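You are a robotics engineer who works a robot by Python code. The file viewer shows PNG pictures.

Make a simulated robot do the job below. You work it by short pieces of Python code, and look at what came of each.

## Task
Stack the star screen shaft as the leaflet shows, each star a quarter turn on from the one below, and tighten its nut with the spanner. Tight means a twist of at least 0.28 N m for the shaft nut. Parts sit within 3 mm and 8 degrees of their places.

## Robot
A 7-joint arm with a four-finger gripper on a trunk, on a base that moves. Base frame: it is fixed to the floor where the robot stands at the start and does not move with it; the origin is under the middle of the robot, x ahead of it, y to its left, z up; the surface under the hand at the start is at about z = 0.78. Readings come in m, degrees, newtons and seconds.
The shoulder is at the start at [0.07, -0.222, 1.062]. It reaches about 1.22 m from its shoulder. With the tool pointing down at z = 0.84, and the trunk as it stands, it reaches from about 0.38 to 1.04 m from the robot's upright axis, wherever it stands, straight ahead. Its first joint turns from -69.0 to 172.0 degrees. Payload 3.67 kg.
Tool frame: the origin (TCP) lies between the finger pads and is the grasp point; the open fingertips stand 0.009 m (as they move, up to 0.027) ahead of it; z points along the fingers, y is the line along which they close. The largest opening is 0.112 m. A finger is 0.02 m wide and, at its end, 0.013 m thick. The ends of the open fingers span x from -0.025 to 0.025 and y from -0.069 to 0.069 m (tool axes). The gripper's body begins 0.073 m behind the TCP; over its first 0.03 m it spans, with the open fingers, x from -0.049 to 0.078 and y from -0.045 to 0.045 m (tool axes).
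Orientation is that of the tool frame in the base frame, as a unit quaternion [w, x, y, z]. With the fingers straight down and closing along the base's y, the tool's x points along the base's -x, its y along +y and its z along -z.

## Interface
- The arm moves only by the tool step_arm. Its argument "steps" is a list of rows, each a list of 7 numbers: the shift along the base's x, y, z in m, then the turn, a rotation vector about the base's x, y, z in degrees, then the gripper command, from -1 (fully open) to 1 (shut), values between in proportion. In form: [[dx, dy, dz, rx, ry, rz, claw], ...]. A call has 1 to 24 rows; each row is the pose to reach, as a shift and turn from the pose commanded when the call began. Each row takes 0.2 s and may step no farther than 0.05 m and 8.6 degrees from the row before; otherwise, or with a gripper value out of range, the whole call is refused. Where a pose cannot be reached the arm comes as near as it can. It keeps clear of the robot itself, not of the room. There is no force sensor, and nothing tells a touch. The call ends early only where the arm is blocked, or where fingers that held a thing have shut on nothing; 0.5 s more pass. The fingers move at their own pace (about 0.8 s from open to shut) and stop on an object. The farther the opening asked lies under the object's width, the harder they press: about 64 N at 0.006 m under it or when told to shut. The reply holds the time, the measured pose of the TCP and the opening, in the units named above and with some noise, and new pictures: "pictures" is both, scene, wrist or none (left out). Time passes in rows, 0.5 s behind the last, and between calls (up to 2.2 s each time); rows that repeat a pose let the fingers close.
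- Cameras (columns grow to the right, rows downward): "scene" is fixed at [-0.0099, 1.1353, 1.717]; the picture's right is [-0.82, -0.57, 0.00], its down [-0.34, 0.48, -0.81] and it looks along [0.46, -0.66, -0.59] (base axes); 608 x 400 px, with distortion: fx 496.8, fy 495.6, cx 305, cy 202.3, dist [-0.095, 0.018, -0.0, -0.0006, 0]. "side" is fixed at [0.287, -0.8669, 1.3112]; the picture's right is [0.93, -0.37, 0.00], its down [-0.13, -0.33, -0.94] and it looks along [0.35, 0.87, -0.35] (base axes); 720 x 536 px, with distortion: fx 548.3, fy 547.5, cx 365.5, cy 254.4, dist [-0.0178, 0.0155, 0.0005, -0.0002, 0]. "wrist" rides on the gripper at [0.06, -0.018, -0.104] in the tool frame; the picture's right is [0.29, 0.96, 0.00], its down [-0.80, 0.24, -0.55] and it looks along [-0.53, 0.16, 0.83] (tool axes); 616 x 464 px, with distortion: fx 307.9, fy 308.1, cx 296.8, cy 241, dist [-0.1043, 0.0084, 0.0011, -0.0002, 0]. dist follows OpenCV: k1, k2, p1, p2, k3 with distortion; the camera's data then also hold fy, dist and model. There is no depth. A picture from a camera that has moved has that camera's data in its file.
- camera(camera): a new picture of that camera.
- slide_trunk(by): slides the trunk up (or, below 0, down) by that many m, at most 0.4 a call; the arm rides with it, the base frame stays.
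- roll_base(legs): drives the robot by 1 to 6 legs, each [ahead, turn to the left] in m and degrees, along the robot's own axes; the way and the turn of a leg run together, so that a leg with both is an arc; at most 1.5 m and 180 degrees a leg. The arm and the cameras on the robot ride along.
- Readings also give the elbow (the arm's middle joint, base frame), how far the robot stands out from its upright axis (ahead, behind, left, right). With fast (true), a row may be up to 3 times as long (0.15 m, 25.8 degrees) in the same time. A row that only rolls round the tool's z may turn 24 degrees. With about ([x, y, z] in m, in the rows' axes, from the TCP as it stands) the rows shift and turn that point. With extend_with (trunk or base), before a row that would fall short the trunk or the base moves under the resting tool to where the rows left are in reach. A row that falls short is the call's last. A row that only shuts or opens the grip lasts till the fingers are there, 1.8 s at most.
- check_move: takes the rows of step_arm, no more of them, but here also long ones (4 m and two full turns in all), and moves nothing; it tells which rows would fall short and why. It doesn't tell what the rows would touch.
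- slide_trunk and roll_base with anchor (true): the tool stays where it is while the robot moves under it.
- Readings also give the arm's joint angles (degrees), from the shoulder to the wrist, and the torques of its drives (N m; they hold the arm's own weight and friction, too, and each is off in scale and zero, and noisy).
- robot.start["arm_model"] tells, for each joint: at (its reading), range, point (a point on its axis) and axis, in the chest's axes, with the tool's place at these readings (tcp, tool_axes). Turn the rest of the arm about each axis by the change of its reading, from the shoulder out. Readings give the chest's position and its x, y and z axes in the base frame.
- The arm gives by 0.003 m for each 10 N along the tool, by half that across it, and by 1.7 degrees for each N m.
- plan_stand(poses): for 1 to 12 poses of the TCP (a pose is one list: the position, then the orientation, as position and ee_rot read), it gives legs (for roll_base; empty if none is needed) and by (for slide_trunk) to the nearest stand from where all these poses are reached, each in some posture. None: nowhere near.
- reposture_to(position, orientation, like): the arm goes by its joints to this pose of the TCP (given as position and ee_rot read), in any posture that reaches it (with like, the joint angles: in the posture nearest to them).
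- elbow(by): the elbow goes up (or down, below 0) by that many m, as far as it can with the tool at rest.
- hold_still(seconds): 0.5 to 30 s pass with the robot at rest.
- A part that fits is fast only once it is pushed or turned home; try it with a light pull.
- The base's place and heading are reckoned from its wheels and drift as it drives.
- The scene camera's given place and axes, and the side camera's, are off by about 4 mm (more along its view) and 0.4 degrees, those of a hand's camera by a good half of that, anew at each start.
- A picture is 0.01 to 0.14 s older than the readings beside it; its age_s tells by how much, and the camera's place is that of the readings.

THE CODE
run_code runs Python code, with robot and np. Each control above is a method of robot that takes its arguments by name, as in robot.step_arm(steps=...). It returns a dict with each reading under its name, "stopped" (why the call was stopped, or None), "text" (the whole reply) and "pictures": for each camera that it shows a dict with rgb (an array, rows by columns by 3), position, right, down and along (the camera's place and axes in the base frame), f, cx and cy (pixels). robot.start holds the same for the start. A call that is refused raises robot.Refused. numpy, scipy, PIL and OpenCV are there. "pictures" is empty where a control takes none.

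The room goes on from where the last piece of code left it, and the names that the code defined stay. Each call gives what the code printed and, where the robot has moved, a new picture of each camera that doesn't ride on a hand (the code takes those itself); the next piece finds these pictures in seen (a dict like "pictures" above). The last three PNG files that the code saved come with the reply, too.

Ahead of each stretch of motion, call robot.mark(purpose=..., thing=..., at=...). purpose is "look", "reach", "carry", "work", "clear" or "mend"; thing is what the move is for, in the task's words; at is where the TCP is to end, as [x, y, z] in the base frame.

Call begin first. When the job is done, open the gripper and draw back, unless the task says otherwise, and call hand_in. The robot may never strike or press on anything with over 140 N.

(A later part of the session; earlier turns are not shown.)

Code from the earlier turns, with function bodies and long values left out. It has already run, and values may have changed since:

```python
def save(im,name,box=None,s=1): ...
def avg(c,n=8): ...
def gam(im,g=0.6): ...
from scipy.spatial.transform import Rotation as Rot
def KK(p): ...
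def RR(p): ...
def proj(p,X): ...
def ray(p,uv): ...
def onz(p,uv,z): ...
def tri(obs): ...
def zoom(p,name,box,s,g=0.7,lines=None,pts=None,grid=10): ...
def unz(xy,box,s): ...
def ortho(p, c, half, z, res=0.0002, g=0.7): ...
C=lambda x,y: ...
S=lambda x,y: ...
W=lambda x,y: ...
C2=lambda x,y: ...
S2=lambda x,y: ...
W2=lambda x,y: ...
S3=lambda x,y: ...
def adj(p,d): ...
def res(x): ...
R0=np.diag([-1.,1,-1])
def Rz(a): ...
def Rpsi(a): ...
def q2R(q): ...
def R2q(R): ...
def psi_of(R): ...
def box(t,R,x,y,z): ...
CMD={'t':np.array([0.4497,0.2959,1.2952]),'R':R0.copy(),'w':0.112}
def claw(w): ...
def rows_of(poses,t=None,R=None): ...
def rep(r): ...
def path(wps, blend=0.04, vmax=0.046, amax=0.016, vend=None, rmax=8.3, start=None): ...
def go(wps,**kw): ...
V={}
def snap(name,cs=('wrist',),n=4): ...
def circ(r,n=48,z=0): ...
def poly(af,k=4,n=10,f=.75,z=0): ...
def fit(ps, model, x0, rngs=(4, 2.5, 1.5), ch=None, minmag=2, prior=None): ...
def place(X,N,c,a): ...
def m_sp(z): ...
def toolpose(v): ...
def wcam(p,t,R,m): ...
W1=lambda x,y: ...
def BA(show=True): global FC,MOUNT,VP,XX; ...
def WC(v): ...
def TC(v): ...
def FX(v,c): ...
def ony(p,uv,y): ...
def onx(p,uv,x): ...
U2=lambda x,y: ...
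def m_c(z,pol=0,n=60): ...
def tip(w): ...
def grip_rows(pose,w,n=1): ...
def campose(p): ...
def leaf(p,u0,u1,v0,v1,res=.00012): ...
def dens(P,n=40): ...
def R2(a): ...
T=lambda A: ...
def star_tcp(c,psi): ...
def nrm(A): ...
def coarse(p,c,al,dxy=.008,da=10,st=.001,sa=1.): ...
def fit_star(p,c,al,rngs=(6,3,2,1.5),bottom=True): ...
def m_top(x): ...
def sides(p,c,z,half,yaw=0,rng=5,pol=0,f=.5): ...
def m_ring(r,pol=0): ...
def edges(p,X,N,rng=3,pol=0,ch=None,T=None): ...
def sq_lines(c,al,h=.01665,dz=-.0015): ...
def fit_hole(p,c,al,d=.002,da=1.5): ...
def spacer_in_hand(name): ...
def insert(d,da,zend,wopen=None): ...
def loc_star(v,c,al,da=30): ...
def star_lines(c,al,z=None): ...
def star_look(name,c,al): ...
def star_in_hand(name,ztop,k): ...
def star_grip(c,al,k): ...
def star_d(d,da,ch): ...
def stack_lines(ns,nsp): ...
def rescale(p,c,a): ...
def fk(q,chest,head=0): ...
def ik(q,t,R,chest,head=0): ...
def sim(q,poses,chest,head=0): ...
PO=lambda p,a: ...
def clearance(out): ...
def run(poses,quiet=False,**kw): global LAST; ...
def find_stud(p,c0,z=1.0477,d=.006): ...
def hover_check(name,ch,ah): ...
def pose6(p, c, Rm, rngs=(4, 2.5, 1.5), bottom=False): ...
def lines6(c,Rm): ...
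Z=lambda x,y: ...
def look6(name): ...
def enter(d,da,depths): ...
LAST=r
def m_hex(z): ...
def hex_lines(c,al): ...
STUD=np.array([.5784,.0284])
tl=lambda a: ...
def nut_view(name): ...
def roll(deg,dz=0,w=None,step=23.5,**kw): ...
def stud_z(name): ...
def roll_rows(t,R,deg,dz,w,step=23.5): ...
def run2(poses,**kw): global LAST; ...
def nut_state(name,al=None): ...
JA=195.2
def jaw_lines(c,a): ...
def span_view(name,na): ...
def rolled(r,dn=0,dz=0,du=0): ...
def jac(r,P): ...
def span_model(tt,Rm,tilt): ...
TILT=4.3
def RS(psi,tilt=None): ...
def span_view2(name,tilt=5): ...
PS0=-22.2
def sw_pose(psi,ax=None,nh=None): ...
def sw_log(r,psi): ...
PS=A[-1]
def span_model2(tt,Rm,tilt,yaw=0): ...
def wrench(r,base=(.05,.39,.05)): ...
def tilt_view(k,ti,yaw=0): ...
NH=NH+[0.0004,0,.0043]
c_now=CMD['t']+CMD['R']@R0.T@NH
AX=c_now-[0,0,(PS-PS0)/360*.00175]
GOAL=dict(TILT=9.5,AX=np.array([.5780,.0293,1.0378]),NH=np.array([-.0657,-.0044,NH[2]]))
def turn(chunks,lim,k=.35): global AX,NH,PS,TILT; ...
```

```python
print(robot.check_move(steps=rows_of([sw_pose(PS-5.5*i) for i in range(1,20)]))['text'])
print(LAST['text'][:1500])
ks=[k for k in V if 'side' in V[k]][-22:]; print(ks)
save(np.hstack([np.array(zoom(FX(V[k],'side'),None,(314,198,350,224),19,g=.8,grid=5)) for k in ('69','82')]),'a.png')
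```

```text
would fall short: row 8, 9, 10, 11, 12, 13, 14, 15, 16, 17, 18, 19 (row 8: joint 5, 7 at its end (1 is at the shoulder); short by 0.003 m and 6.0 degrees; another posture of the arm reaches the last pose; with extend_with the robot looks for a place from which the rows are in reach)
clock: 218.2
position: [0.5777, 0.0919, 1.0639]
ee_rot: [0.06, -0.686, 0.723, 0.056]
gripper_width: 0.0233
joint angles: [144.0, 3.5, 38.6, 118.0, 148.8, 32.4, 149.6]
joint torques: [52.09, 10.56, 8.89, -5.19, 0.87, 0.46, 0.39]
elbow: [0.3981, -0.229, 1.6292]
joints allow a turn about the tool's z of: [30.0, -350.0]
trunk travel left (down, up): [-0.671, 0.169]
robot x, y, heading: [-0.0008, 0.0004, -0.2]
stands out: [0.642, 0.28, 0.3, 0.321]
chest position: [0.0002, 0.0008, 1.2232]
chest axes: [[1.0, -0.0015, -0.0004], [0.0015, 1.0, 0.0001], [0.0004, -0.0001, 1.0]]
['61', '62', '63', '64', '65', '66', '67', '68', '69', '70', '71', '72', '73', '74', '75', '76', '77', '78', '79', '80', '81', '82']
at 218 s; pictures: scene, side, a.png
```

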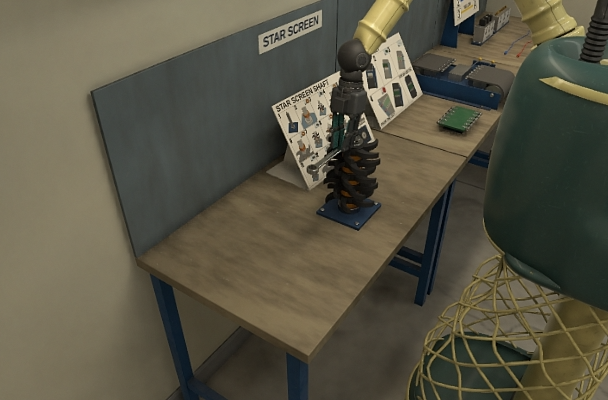

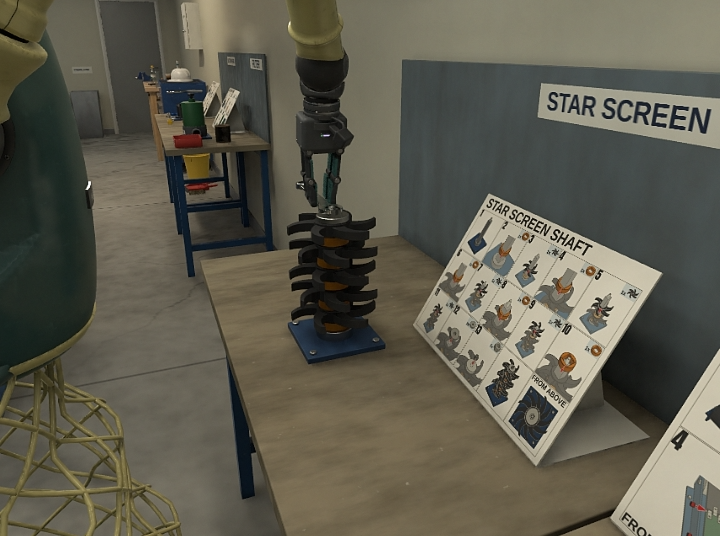

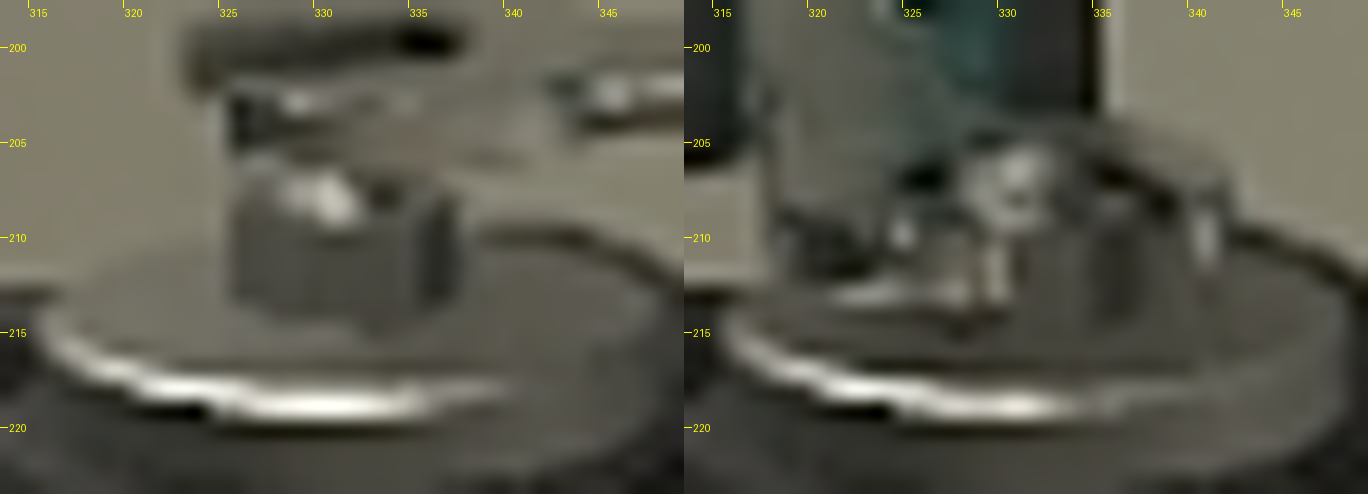

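```python
ims=[]
for k in ('74','76','77','78','79','80','81','82'):
    p,xs,z=nut_state(k); print(k,'cam rel',p['position']-[xs[0],xs[1],1.041])
```

```text
code69:11: RuntimeWarning: Mean of empty slice.
  best=max(((np.abs(edges(p,X[m]+[xs[0],xs[1],z],N[m],.3,1)[2]).mean(),z) for z in np.arange(1.039,1.046,.0001)))
numpy/_core/_methods.py:144: RuntimeWarning: invalid value encountered in scalar divide
  ret = ret.dtype.type(ret / rcount)
stud [0.5787 0.0296 0.005 ] (63, 0.1) nut top (np.float64(nan), np.float64(1.039))
74 cam rel [ 0.0007 -0.0156  0.1288]
stud [0.5781 0.0295 0.005 ] (63, 0.1) nut top (np.float64(117.47534499879691), np.float64(1.0420999999999996))
76 cam rel [ 0.0024 -0.0216  0.1257]
stud [0.5782 0.0295 0.005 ] (63, 0.09) nut top (np.float64(nan), np.float64(1.039))
77 cam rel [-0.0059 -0.0113  0.1201]
stud [0.5789 0.0296 0.0051] (63, 0.09) nut top (np.float64(nan), np.float64(1.039))
78 cam rel [-0.0125 -0.0003  0.1188]
stud [0.5791 0.0297 0.0051] (63, 0.09) nut top (np.float64(nan), np.float64(1.039))
79 cam rel [-0.009   0.0085  0.1182]
stud [0.5788 0.028  0.005 ] (62, 0.09) nut top (np.float64(nan), np.float64(1.039))
80 cam rel [0.0113 0.0138 0.1168]
stud [0.5784 0.0288 0.005 ] (58, 0.11) nut top (np.float64(nan), np.float64(1.039))
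81 cam rel [0.0181 0.0019 0.1176]
stud [0.5784 0.0285 0.005 ] (61, 0.1) nut top (np.float64(nan), np.float64(1.039))
82 cam rel [ 0.0115 -0.0135  0.1165]
at 218 s; pictures: none, as the robot has not moved
```

```python
from scipy.optimize import least_squares
ims=[]
for k in ('77','78','79','80','81','82'):
    v=V[k]; p=WC(v); xs,q=find_stud(p,STUD,d=.003); tt,Rm=toolpose(v); H=Rm@R0.T; a=JA+np.degrees(np.arctan2(H[1,0],H[0,0]))
    def hexm(x):
        X=[];N=[]
        for f in (30,-30,150,-150):
            nn=Rz(a+x[3]+f)@np.array([1.,0,0]); t=np.cross([0,0,1.],nn)
            for s in np.linspace(-.004,.004,12): X.append(np.array([xs[0]+x[0],xs[1]+x[1],1.041])+nn*x[2]+t*s); N.append(nn)
        return np.array(X),np.array(N)
    x=np.array([0,0,.0095,0.])
    for rg in (1.5,1,.8):
        X,N=hexm(x); e,nn,m=edges(p,X,N,rg,0); ok=m>3
        x=least_squares(lambda y:((proj(p,hexm(y)[0])-e)*nn).sum(1)[ok],x,loss='soft_l1',f_scale=.1,x_scale=[1e-3,1e-3,1e-3,1]).x
    cr=p['position']-[xs[0],xs[1],1.041]; g=cr[:2]/cr[2]; dz=-(x[:2]@g)/(g@g)
    print(k,'hex off mm',x[:2]*1e3,'AF %.2f'%(x[2]*2e3),'ang %.1f'%x[3],'n',ok.sum(),'z by parallax %.4f'%(1.041+dz),'z by size %.4f'%(1.041+(1-.0095/x[2])*cr[2]),'stud r %.3f'%(xs[2]*1e3))
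    ims.append(ortho(p,xs,.014,1.041,res=.00006,g=.9))
save(np.vstack([np.hstack(ims[:3]),np.hstack(ims[3:])]),'a.png')
```

```text
77 hex off mm [0.0618 0.0551] AF 19.40 ang 0.2 n 38 z by parallax 1.0417 z by size 1.0434 stud r 5.048
78 hex off mm [ 0.1126 -0.0506] AF 19.35 ang 2.3 n 47 z by parallax 1.0421 z by size 1.0431 stud r 5.058
79 hex off mm [ 0.0175 -0.0658] AF 19.38 ang 1.3 n 36 z by parallax 1.0416 z by size 1.0433 stud r 5.063
80 hex off mm [-0.0599  0.0605] AF 19.26 ang 1.4 n 48 z by parallax 1.0409 z by size 1.0426 stud r 4.984
81 hex off mm [-0.0338 -0.0055] AF 19.23 ang 2.9 n 45 z by parallax 1.0412 z by size 1.0424 stud r 5.019
82 hex off mm [ 0.0342 -0.0127] AF 19.10 ang 1.1 n 48 z by parallax 1.0408 z by size 1.0416 stud r 5.001
at 218 s; pictures: a.png
```

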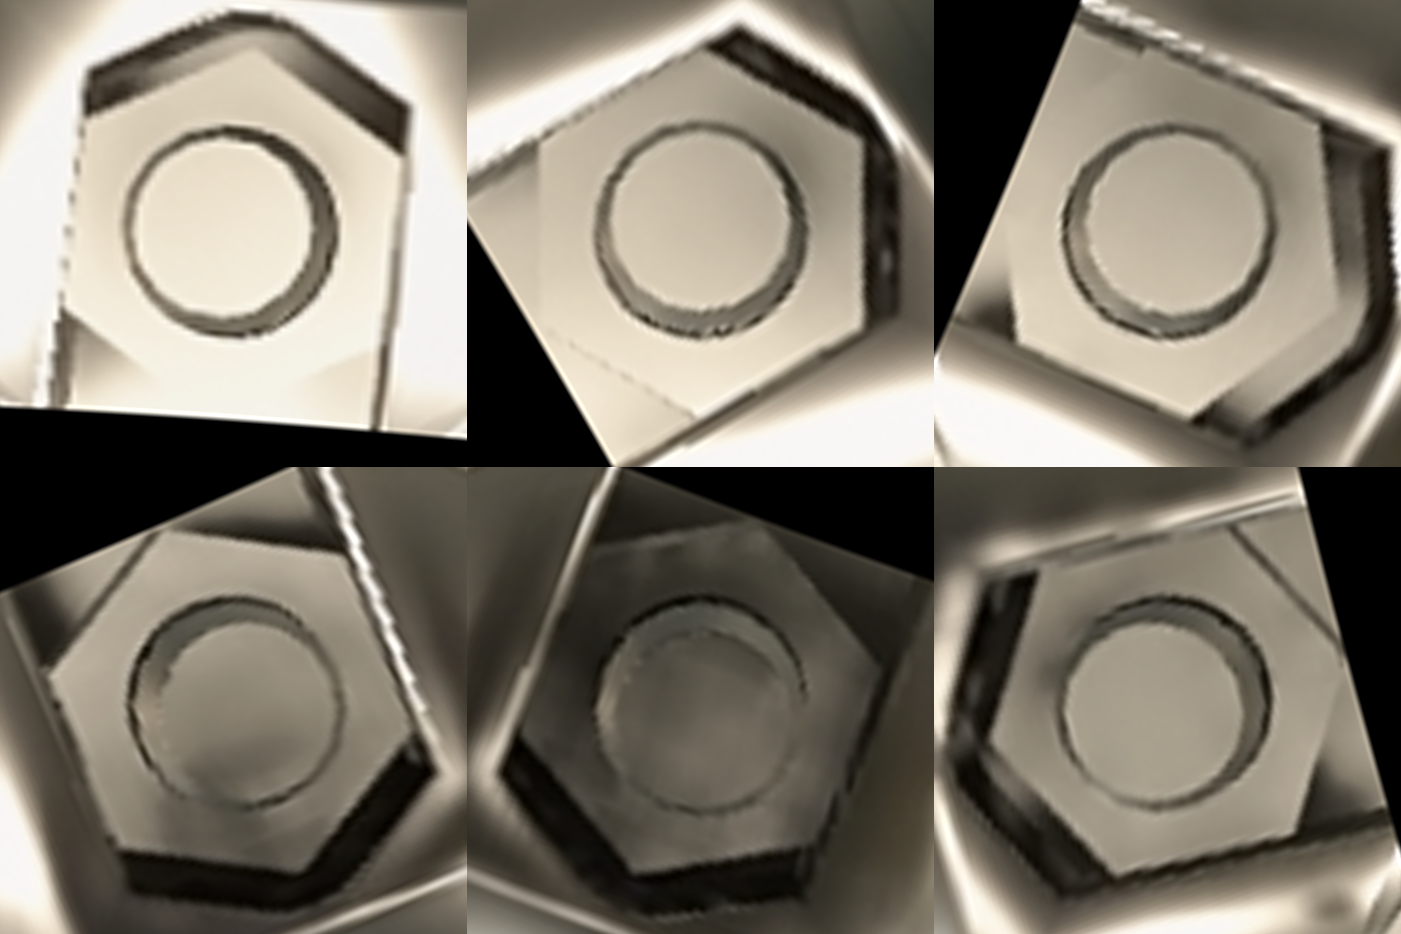

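```python
GOAL.update(NH=np.array([-.0655,-.0044,NH[2]]))
robot.mark(purpose='work',thing='shaft nut, turned with the spanner',at=[float(x) for x in sw_pose(PS-30)[0]])
turn([(5,5)]*3,.35)
span_view2('83'); tilt_view('83',10.5,.5)
```

```text
t=219.0 pos [0.5882, 0.0892, 1.0644] err mm [ 0.7 -0.6 -0.3] psi 76.96 rerr [-0.25  0.22  0.37] w 0.0233 stop None
   q [145.3, 1.3, 36.5, 117.2, 152.1, 30.8, 156.4] tau [51.4, 11.55, 7.73, -8.23, 0.5, 0.37, 0.08] chest [0.0001, 0.0008, 1.2232] elbow [0.39, -0.2133, 1.6377]
   psi -283.4  err hand mm [-0.4 -0.8 -0.3] yaw lag 0.37 j7 0.08
   F hand [1.4143 3.0454] twist -0.17
t=219.8 pos [0.5983, 0.0872, 1.0631] err mm [ 0.2  0.1 -1.5] psi 66.84 rerr [-0.19  0.16  0.24] w 0.0233 stop None
   q [146.7, -0.9, 34.4, 116.7, 155.5, 29.2, 163.0] tau [50.74, 12.46, 5.2, -8.89, 0.32, 0.26, 0.24] chest [0.0001, 0.0006, 1.2232] elbow [0.3776, -0.1935, 1.6392]
   psi -293.4  err hand mm [ 0.2 -0.2 -1.5] yaw lag 0.24 j7 0.24
   F hand [0.7536 0.7946] twist 0.14
t=220.5 pos [0.6095, 0.0856, 1.0648] err mm [1.6 3.  0.2] psi 57.09 rerr [-0.3  -0.07  0.47] w 0.0233 stop None
   q [148.1, -3.3, 32.2, 116.3, 158.9, 27.7, 169.6] tau [49.77, 14.08, 5.37, -9.22, 0.73, 0.44, 0.38] chest [-0.0001, 0.0013, 1.2232] elbow [0.3713, -0.1742, 1.6478]
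   psi -303.4  err hand mm [3.3 0.3 0.2] yaw lag 0.47 j7 0.38
   F hand [0.3933 3.5481] twist 0.10
err [ 0.0008  0.0012 -0.0002] rerr [-0.2741 -0.0224  0.3232] jaw underside [0.5788 0.0319 1.032 ] 252.15 stud [0.5781 0.0289 0.005 ] (62, 0.09) along/across [0.0031 0.0003]
at 221 s; pictures: scene, side, w.png, s.png
```

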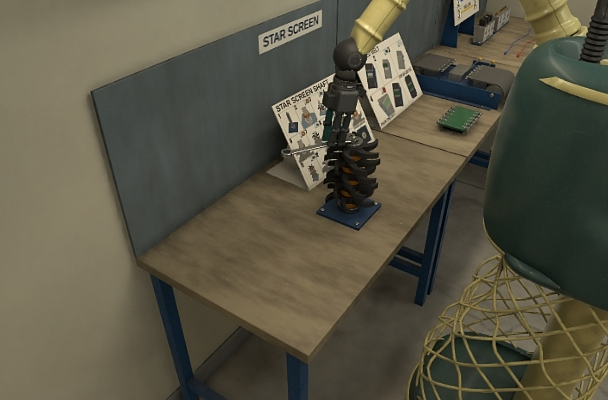

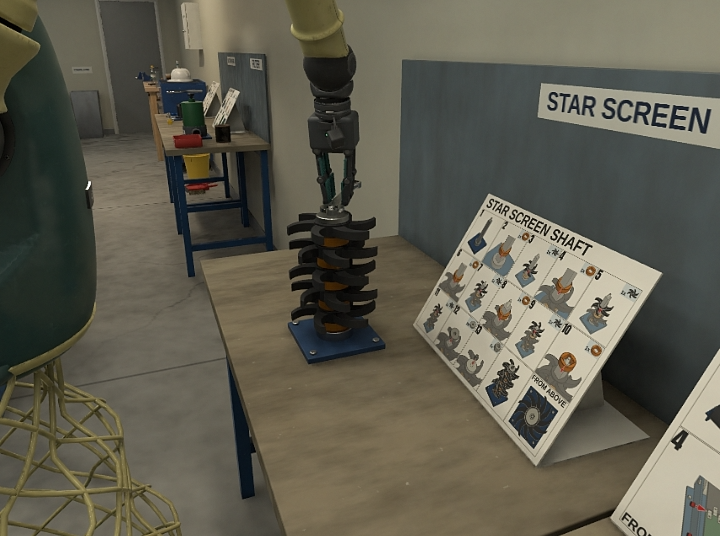

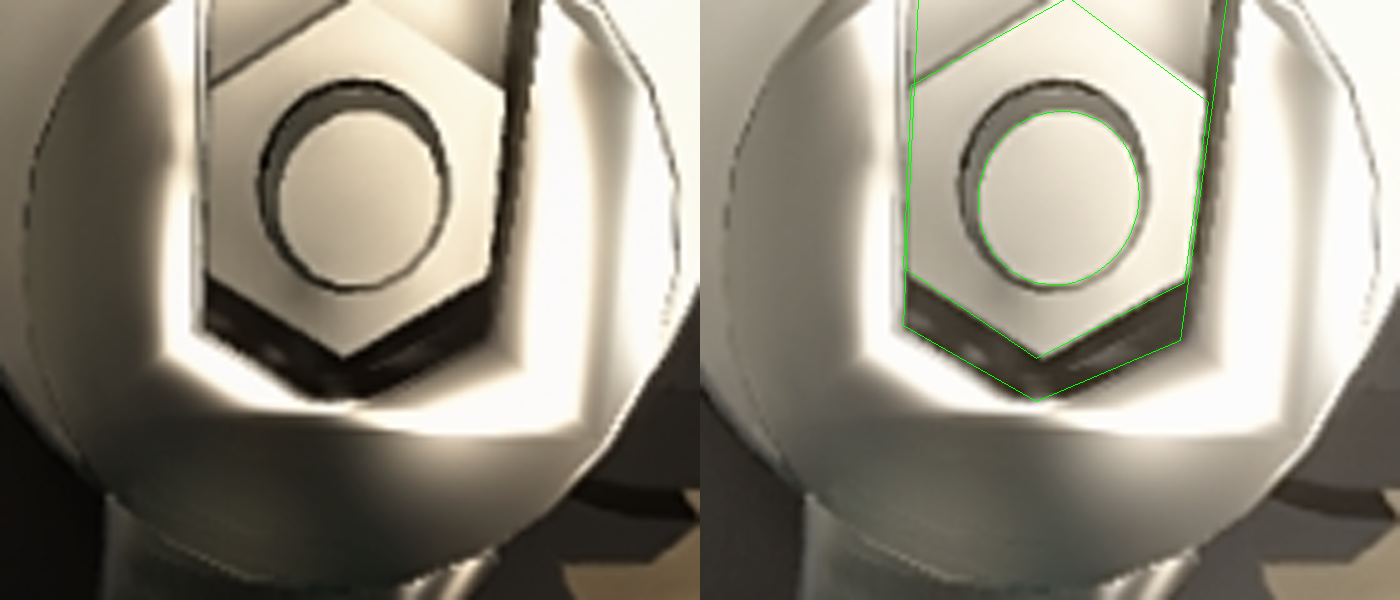

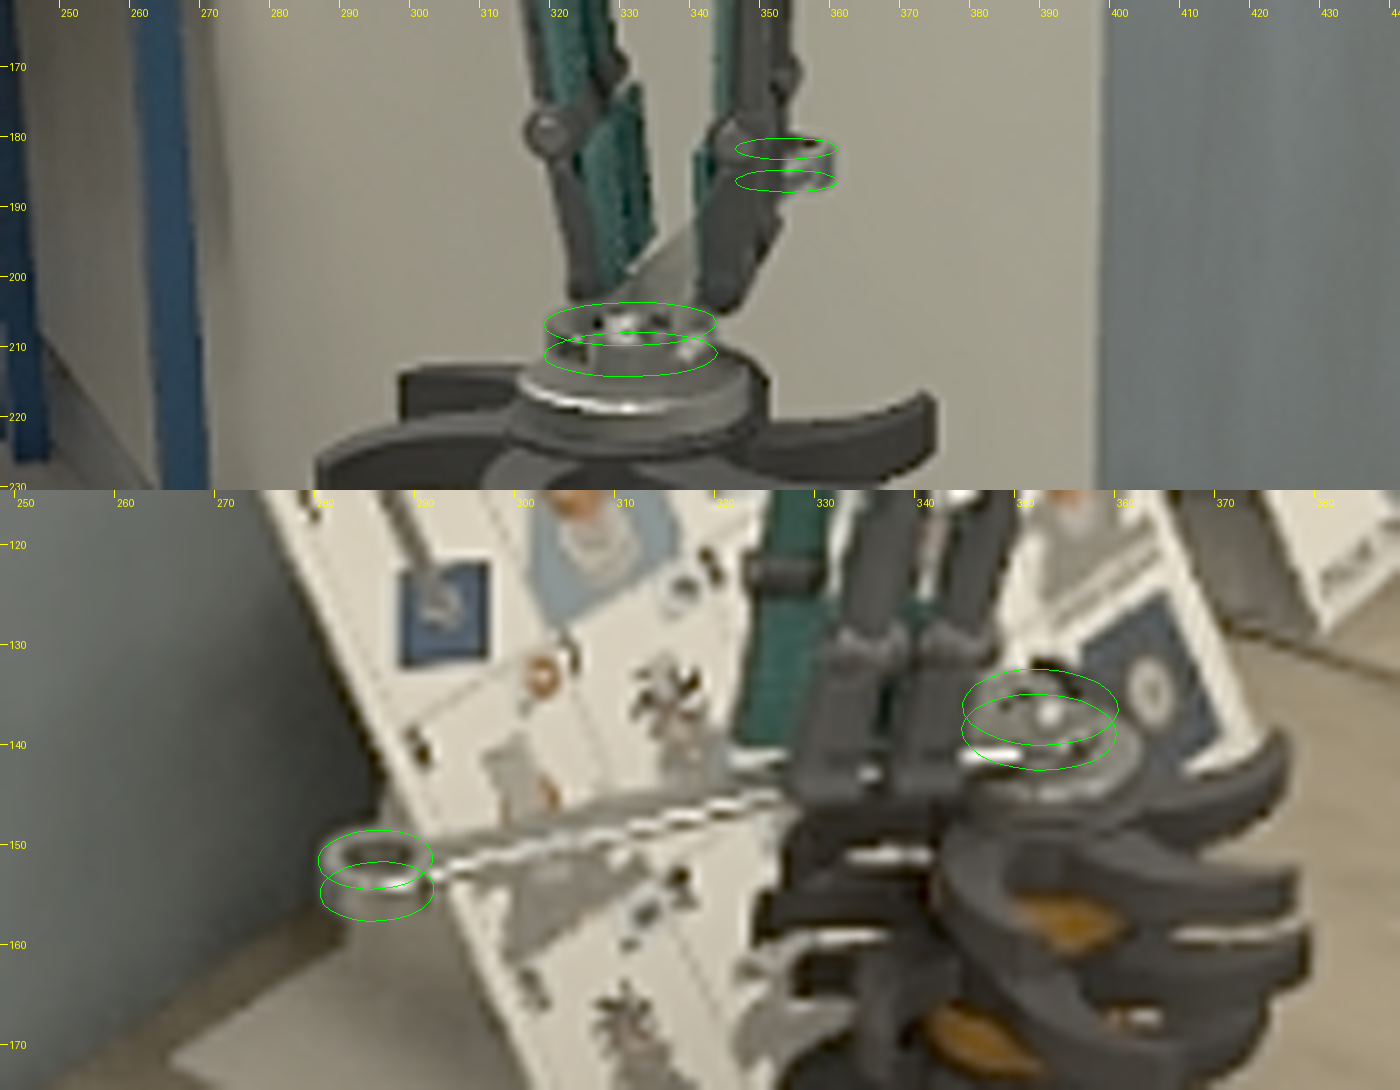

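```python
def jaw_pose(psi,c,roll=0,nh=None,tilt=None):
    R=RS(psi,tilt); uu=Rz(psi+JA)@np.array([1.,0,0]); R=Rot.from_rotvec(-uu*np.radians(roll)).as_matrix()@R
    return (np.array(c)-R@R0.T@(NH if nh is None else nh),R,0.)
cs=CMD['t']+CMD['R']@R0.T@NH; print(cs,TILT,NH)
PE=-2.5; n2=Rz(PE+JA)@np.array([0,-1.,0]); u2=Rz(PE+JA)@np.array([1.,0,0])
ce=np.array([.5773,.0286,1.0460])-n2*.0012-u2*.0012
dA=np.array([0,0,0,2,7,13,18,21,22,22,22,22,22,22,22,21,19,16,12,8,5,2.5,1,.3]); A=PS+(PE-PS)*np.cumsum(dA)/dA.sum()
Z=[cs[2]+.002,cs[2]+.005,cs[2]+.009,cs[2]+.013,1.053,1.055]+[1.056]*12+[1.055,1.0535,1.0515,1.049,1.047,1.046]
ps=[]
for i,(a_,z_) in enumerate(zip(A,Z)):
    s=(a_-PS)/(PE-PS); c=cs+(ce-cs)*s+Rz(PS)@np.array([0,-.0006,0])*(1-s); c[2]=z_; ps.append(jaw_pose(a_,c,7*np.clip((s-.6)/.4,0,1)))
rows=rows_of(ps); print(robot.check_move(steps=rows)['text'])
robot.mark(purpose='carry',thing='spanner, back for a second stroke on the shaft nut',at=[float(x) for x in ps[-1][0]])
run2(ps,fast=True); PS=PE
JU=np.array([-.0639,-.0035,-.0180])
span_view2('84'); tilt_view('84',10.5,.5)
```

```text
[0.5777 0.0287 1.0361] 9.49999463918579 [-0.0655 -0.0044 -0.0179]
every row is in reach
t=225.8 pos [0.6419, 0.0271, 1.0731] err mm [0.6 1.  0.3] psi -3.45 rerr [-0.22  0.48 -0.38] w 0.0233 stop None
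   q [113.7, 30.0, 71.1, 116.1, 98.9, 68.4, -93.9] tau [62.31, 1.56, 20.96, -4.63, -0.5, 0.17, 0.08] chest [0.0004, 0.0005, 1.2235] elbow [0.5022, -0.4499, 1.4012]
err [ 0.0012  0.0003 -0.0006] rerr [-0.1332  0.3314 -0.2165] jaw underside [0.5815 0.0291 1.0459] 191.49 stud [0.5781 0.0289 0.005 ] (63, 0.09) along/across [ 0.0033 -0.0005]
at 226 s; pictures: scene, side, w.png, s.png
```

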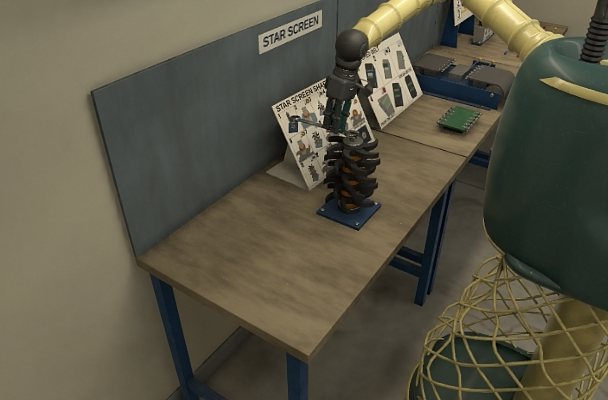

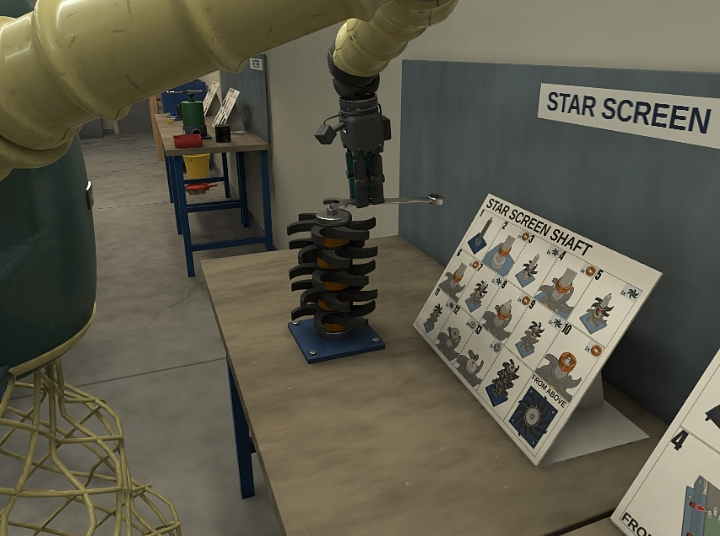

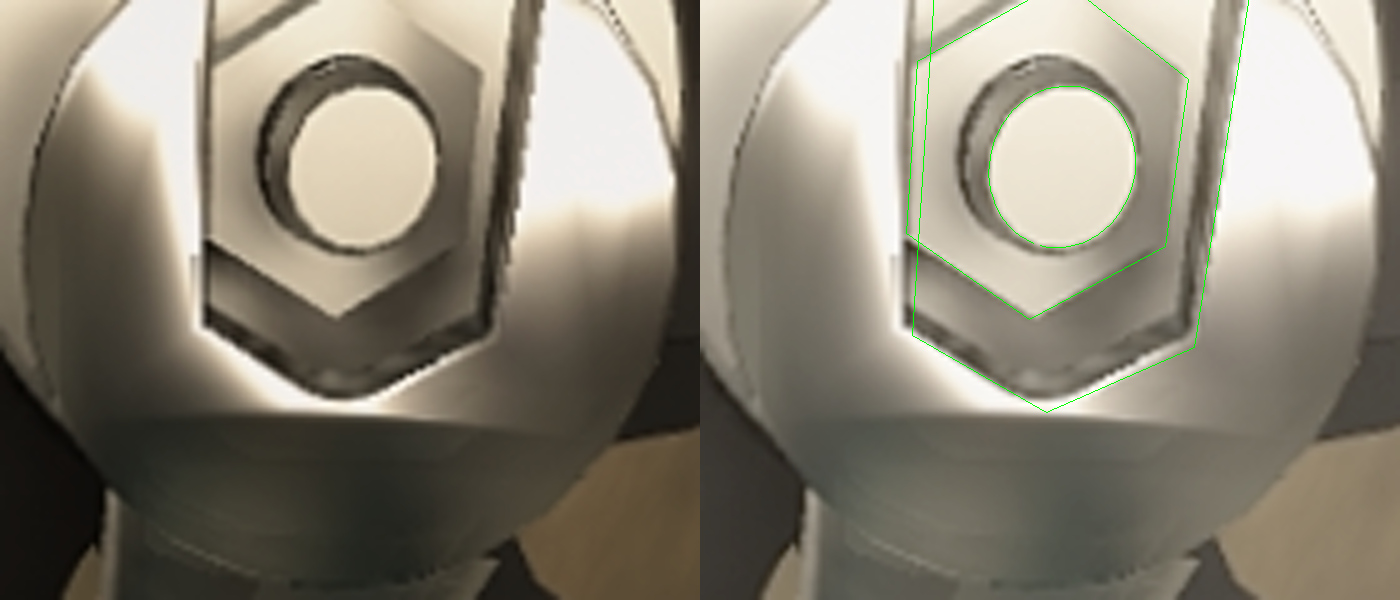

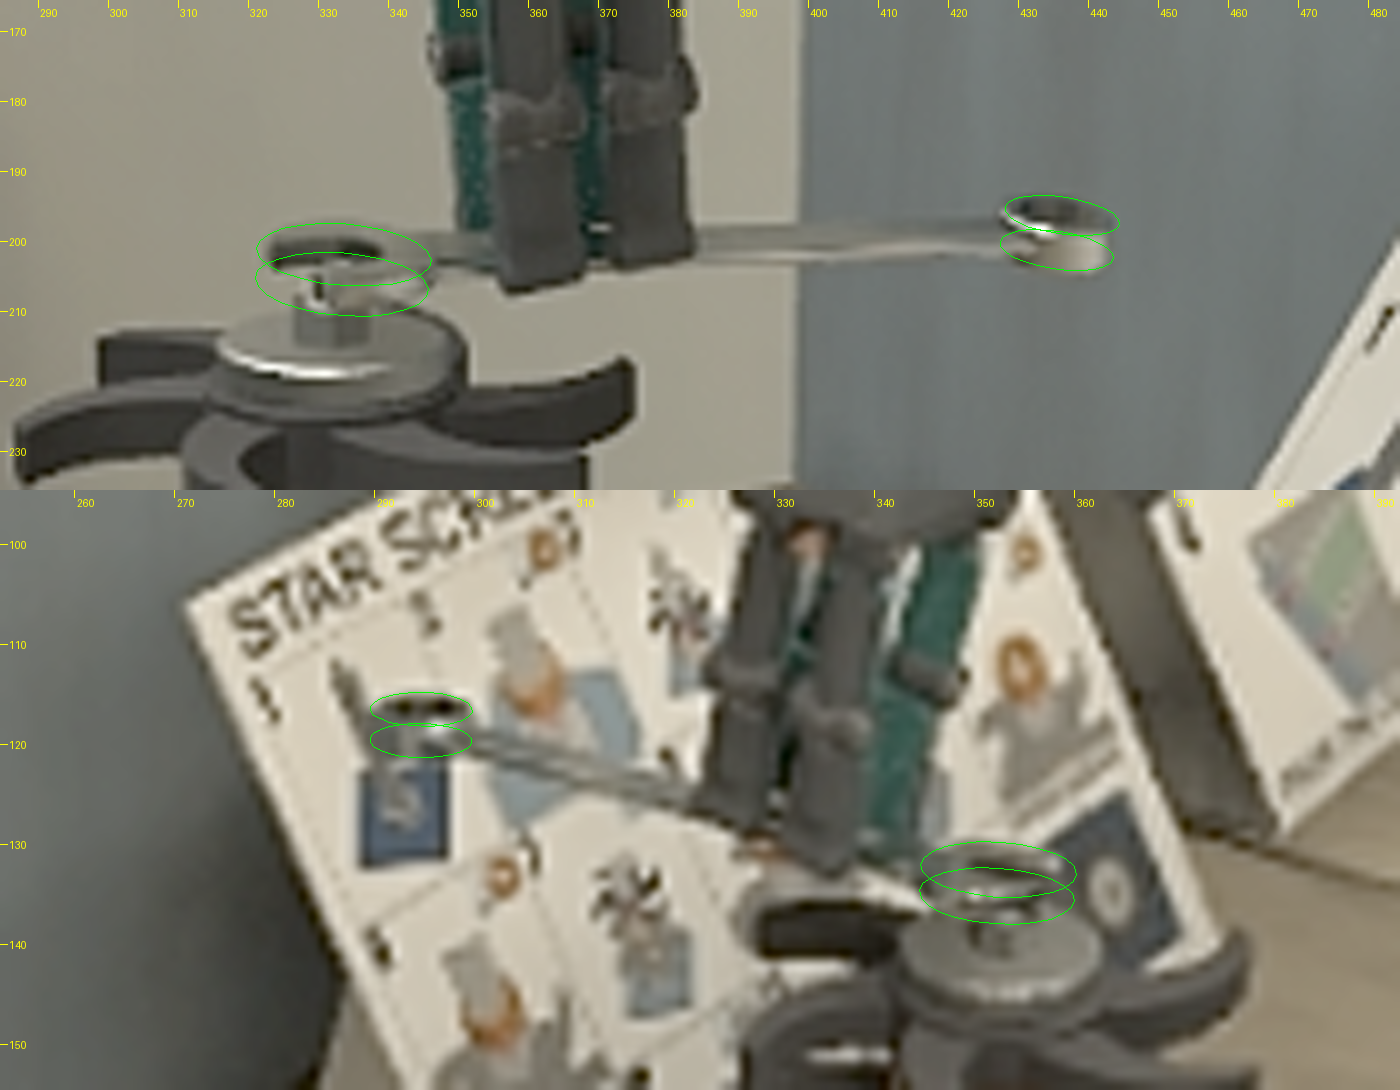

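```python
def nut_fit(k,a,z=1.0406):
    p=WC(V[k]); xs,q=find_stud(p,STUD,d=.003)
    def hexm(x):
        X=[];N=[]
        for f in (30,-30,150,-150):
            nn=Rz(a+x[3]+f)@np.array([1.,0,0]); t=np.cross([0,0,1.],nn)
            for s in np.linspace(-.004,.004,12): X.append(np.array([xs[0]+x[0],xs[1]+x[1],z])+nn*x[2]+t*s); N.append(nn)
        return np.array(X),np.array(N)
    x=np.array([0,0,.0095,0.])
    for rg in (1.2,1,.8):
        X,N=hexm(x); e,nn,m=edges(p,X,N,rg,0); ok=m>3
        x=least_squares(lambda y:((proj(p,hexm(y)[0])-e)*nn).sum(1)[ok],x,loss='soft_l1',f_scale=.1,x_scale=[1e-3,1e-3,1e-3,1]).x
    cr=p['position']-[xs[0],xs[1],z]; g=cr[:2]/cr[2]; dz=-(x[:2]@g)/(g@g)
    print(k,'nut vertex %.1f'%(a+x[3]),'AF %.2f'%(x[2]*2e3),'n',ok.sum(),'z by parallax %.4f'%(z+dz)); return a+x[3]
na=nut_fit('84',193)
PN=float(np.clip(na-JA-.5,PE-1.5,PE+1.5)); print(PN)
ps=[]
for s,z_,dn in zip([.3,.7,1,1,1,1,1],[1.0447,1.0430,1.0415,1.0406,1.0402,1.0398,1.0394],[-.0001,-.0003,-.0003,-.0002,.0002,.0006,.0008]):
    c=ce+n2*dn+u2*.0004*s; c[2]=z_; ps.append(jaw_pose(PE+(PN-PE)*s,c,7))
robot.mark(purpose='carry',thing='spanner onto the shaft nut',at=[float(x) for x in ps[-1][0]])
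run2(ps); PS=PN; cj=c.copy()
span_view2('85'); tilt_view('85',10.5,.5)
```

```text
84 nut vertex 194.8 AF 19.09 n 39 z by parallax 1.0404
-1.0
t=227.5 pos [0.6438, 0.0274, 1.0664] err mm [ 3.1 -1.1  0.2] psi -1.50 rerr [-0.01  0.36  0.09] w 0.0233 stop None
   q [113.2, 29.8, 71.0, 116.1, 98.5, 67.8, -95.5] tau [61.11, 2.1, 19.95, -2.42, -0.31, 0.19, 0.03] chest [0.0005, 0.0003, 1.2235] elbow [0.5062, -0.4494, 1.3978]
err [ 0.0021 -0.0013 -0.0005] rerr [-0.0044  0.2952  0.0473] jaw underside [0.5818 0.0279 1.0395] 193.23 stud [0.5787 0.0276 0.005 ] (63, 0.09) along/across [ 0.0031 -0.0004]
at 228 s; pictures: scene, side, w.png, s.png
```

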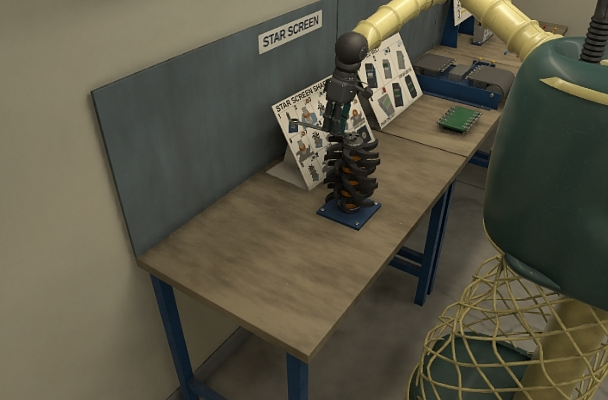

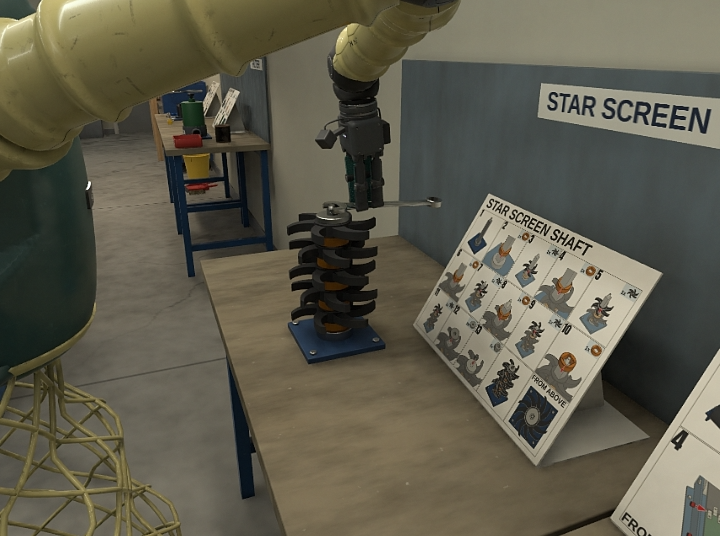

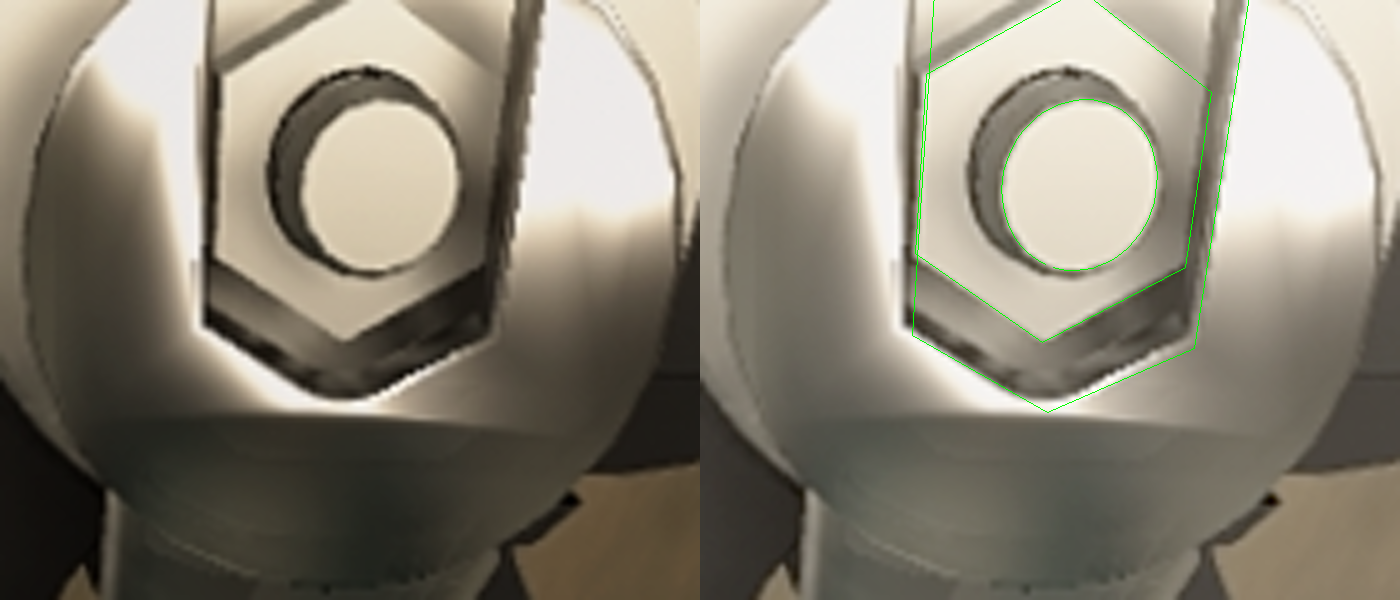

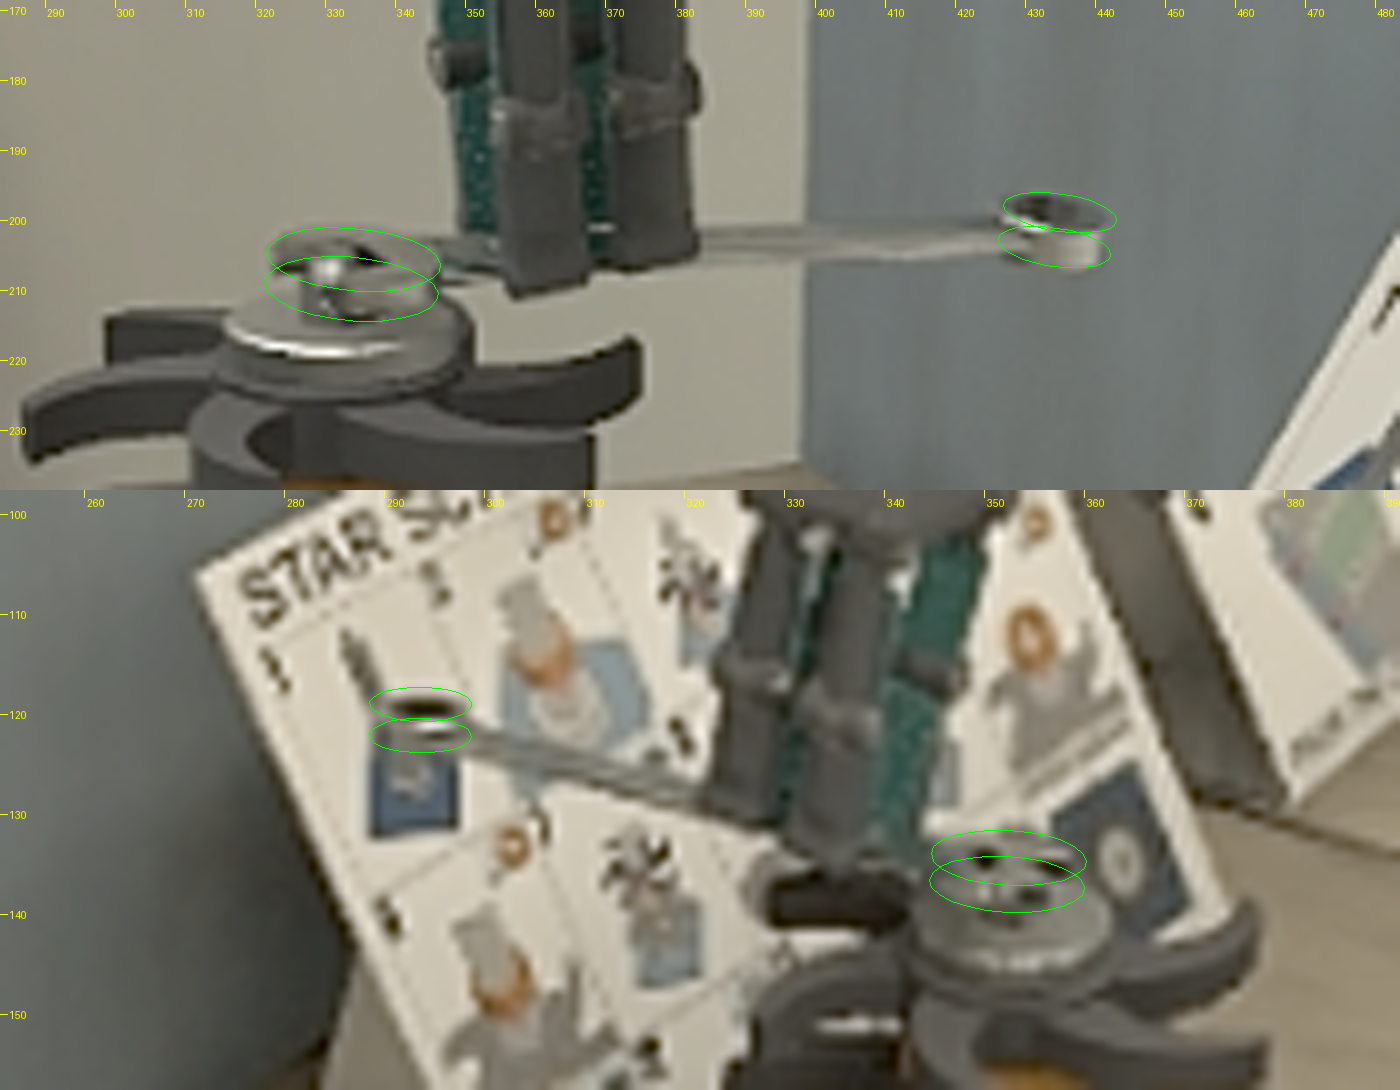

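```python
ps=[]
for ro,z_,dn,du in zip([7,7,6.3,4.5,2.3,.7,0],[1.0394,1.0392,1.0386,1.0376,1.0365,1.0356,1.0352],[.0005,.0008,.0009,.0009,.0009,.0009,.0009],[0,0,0,.0002,.0004,.0006,.0007]):
    c=cj+n2*dn+u2*du; c[2]=z_; ps.append(jaw_pose(PS,c,ro))
robot.mark(purpose='carry',thing='spanner onto the shaft nut',at=[float(x) for x in ps[-1][0]])
r=run2(ps); cj=c.copy(); print(cj,wrench(r))
span_view2('86'); tilt_view('86',10.5,.5)
```

```text
t=229.3 pos [0.6411, 0.0324, 1.0614] err mm [ 2.1 -0.1 -2.2] psi -0.80 rerr [-0.04  0.55  0.19] w 0.0233 stop None
   q [115.0, 25.9, 69.1, 115.5, 97.4, 71.8, -93.5] tau [61.83, 1.19, 20.95, -3.39, -0.28, 0.0, 0.15] chest [0.0005, 0.0001, 1.2235] elbow [0.5135, -0.4203, 1.414]
[0.5773 0.0291 1.0352] (array([1.6689, 1.5165]), np.float64(0.008822292018262496))
err [ 0.0009 -0.0007 -0.0017] rerr [-0.0206  0.4137  0.1732] jaw underside [0.5796 0.0291 1.0341] 194.38 stud [0.5778 0.0285 0.005 ] (63, 0.1) along/across [0.0019 0.0001]
at 229 s; pictures: scene, side, w.png, s.png
```

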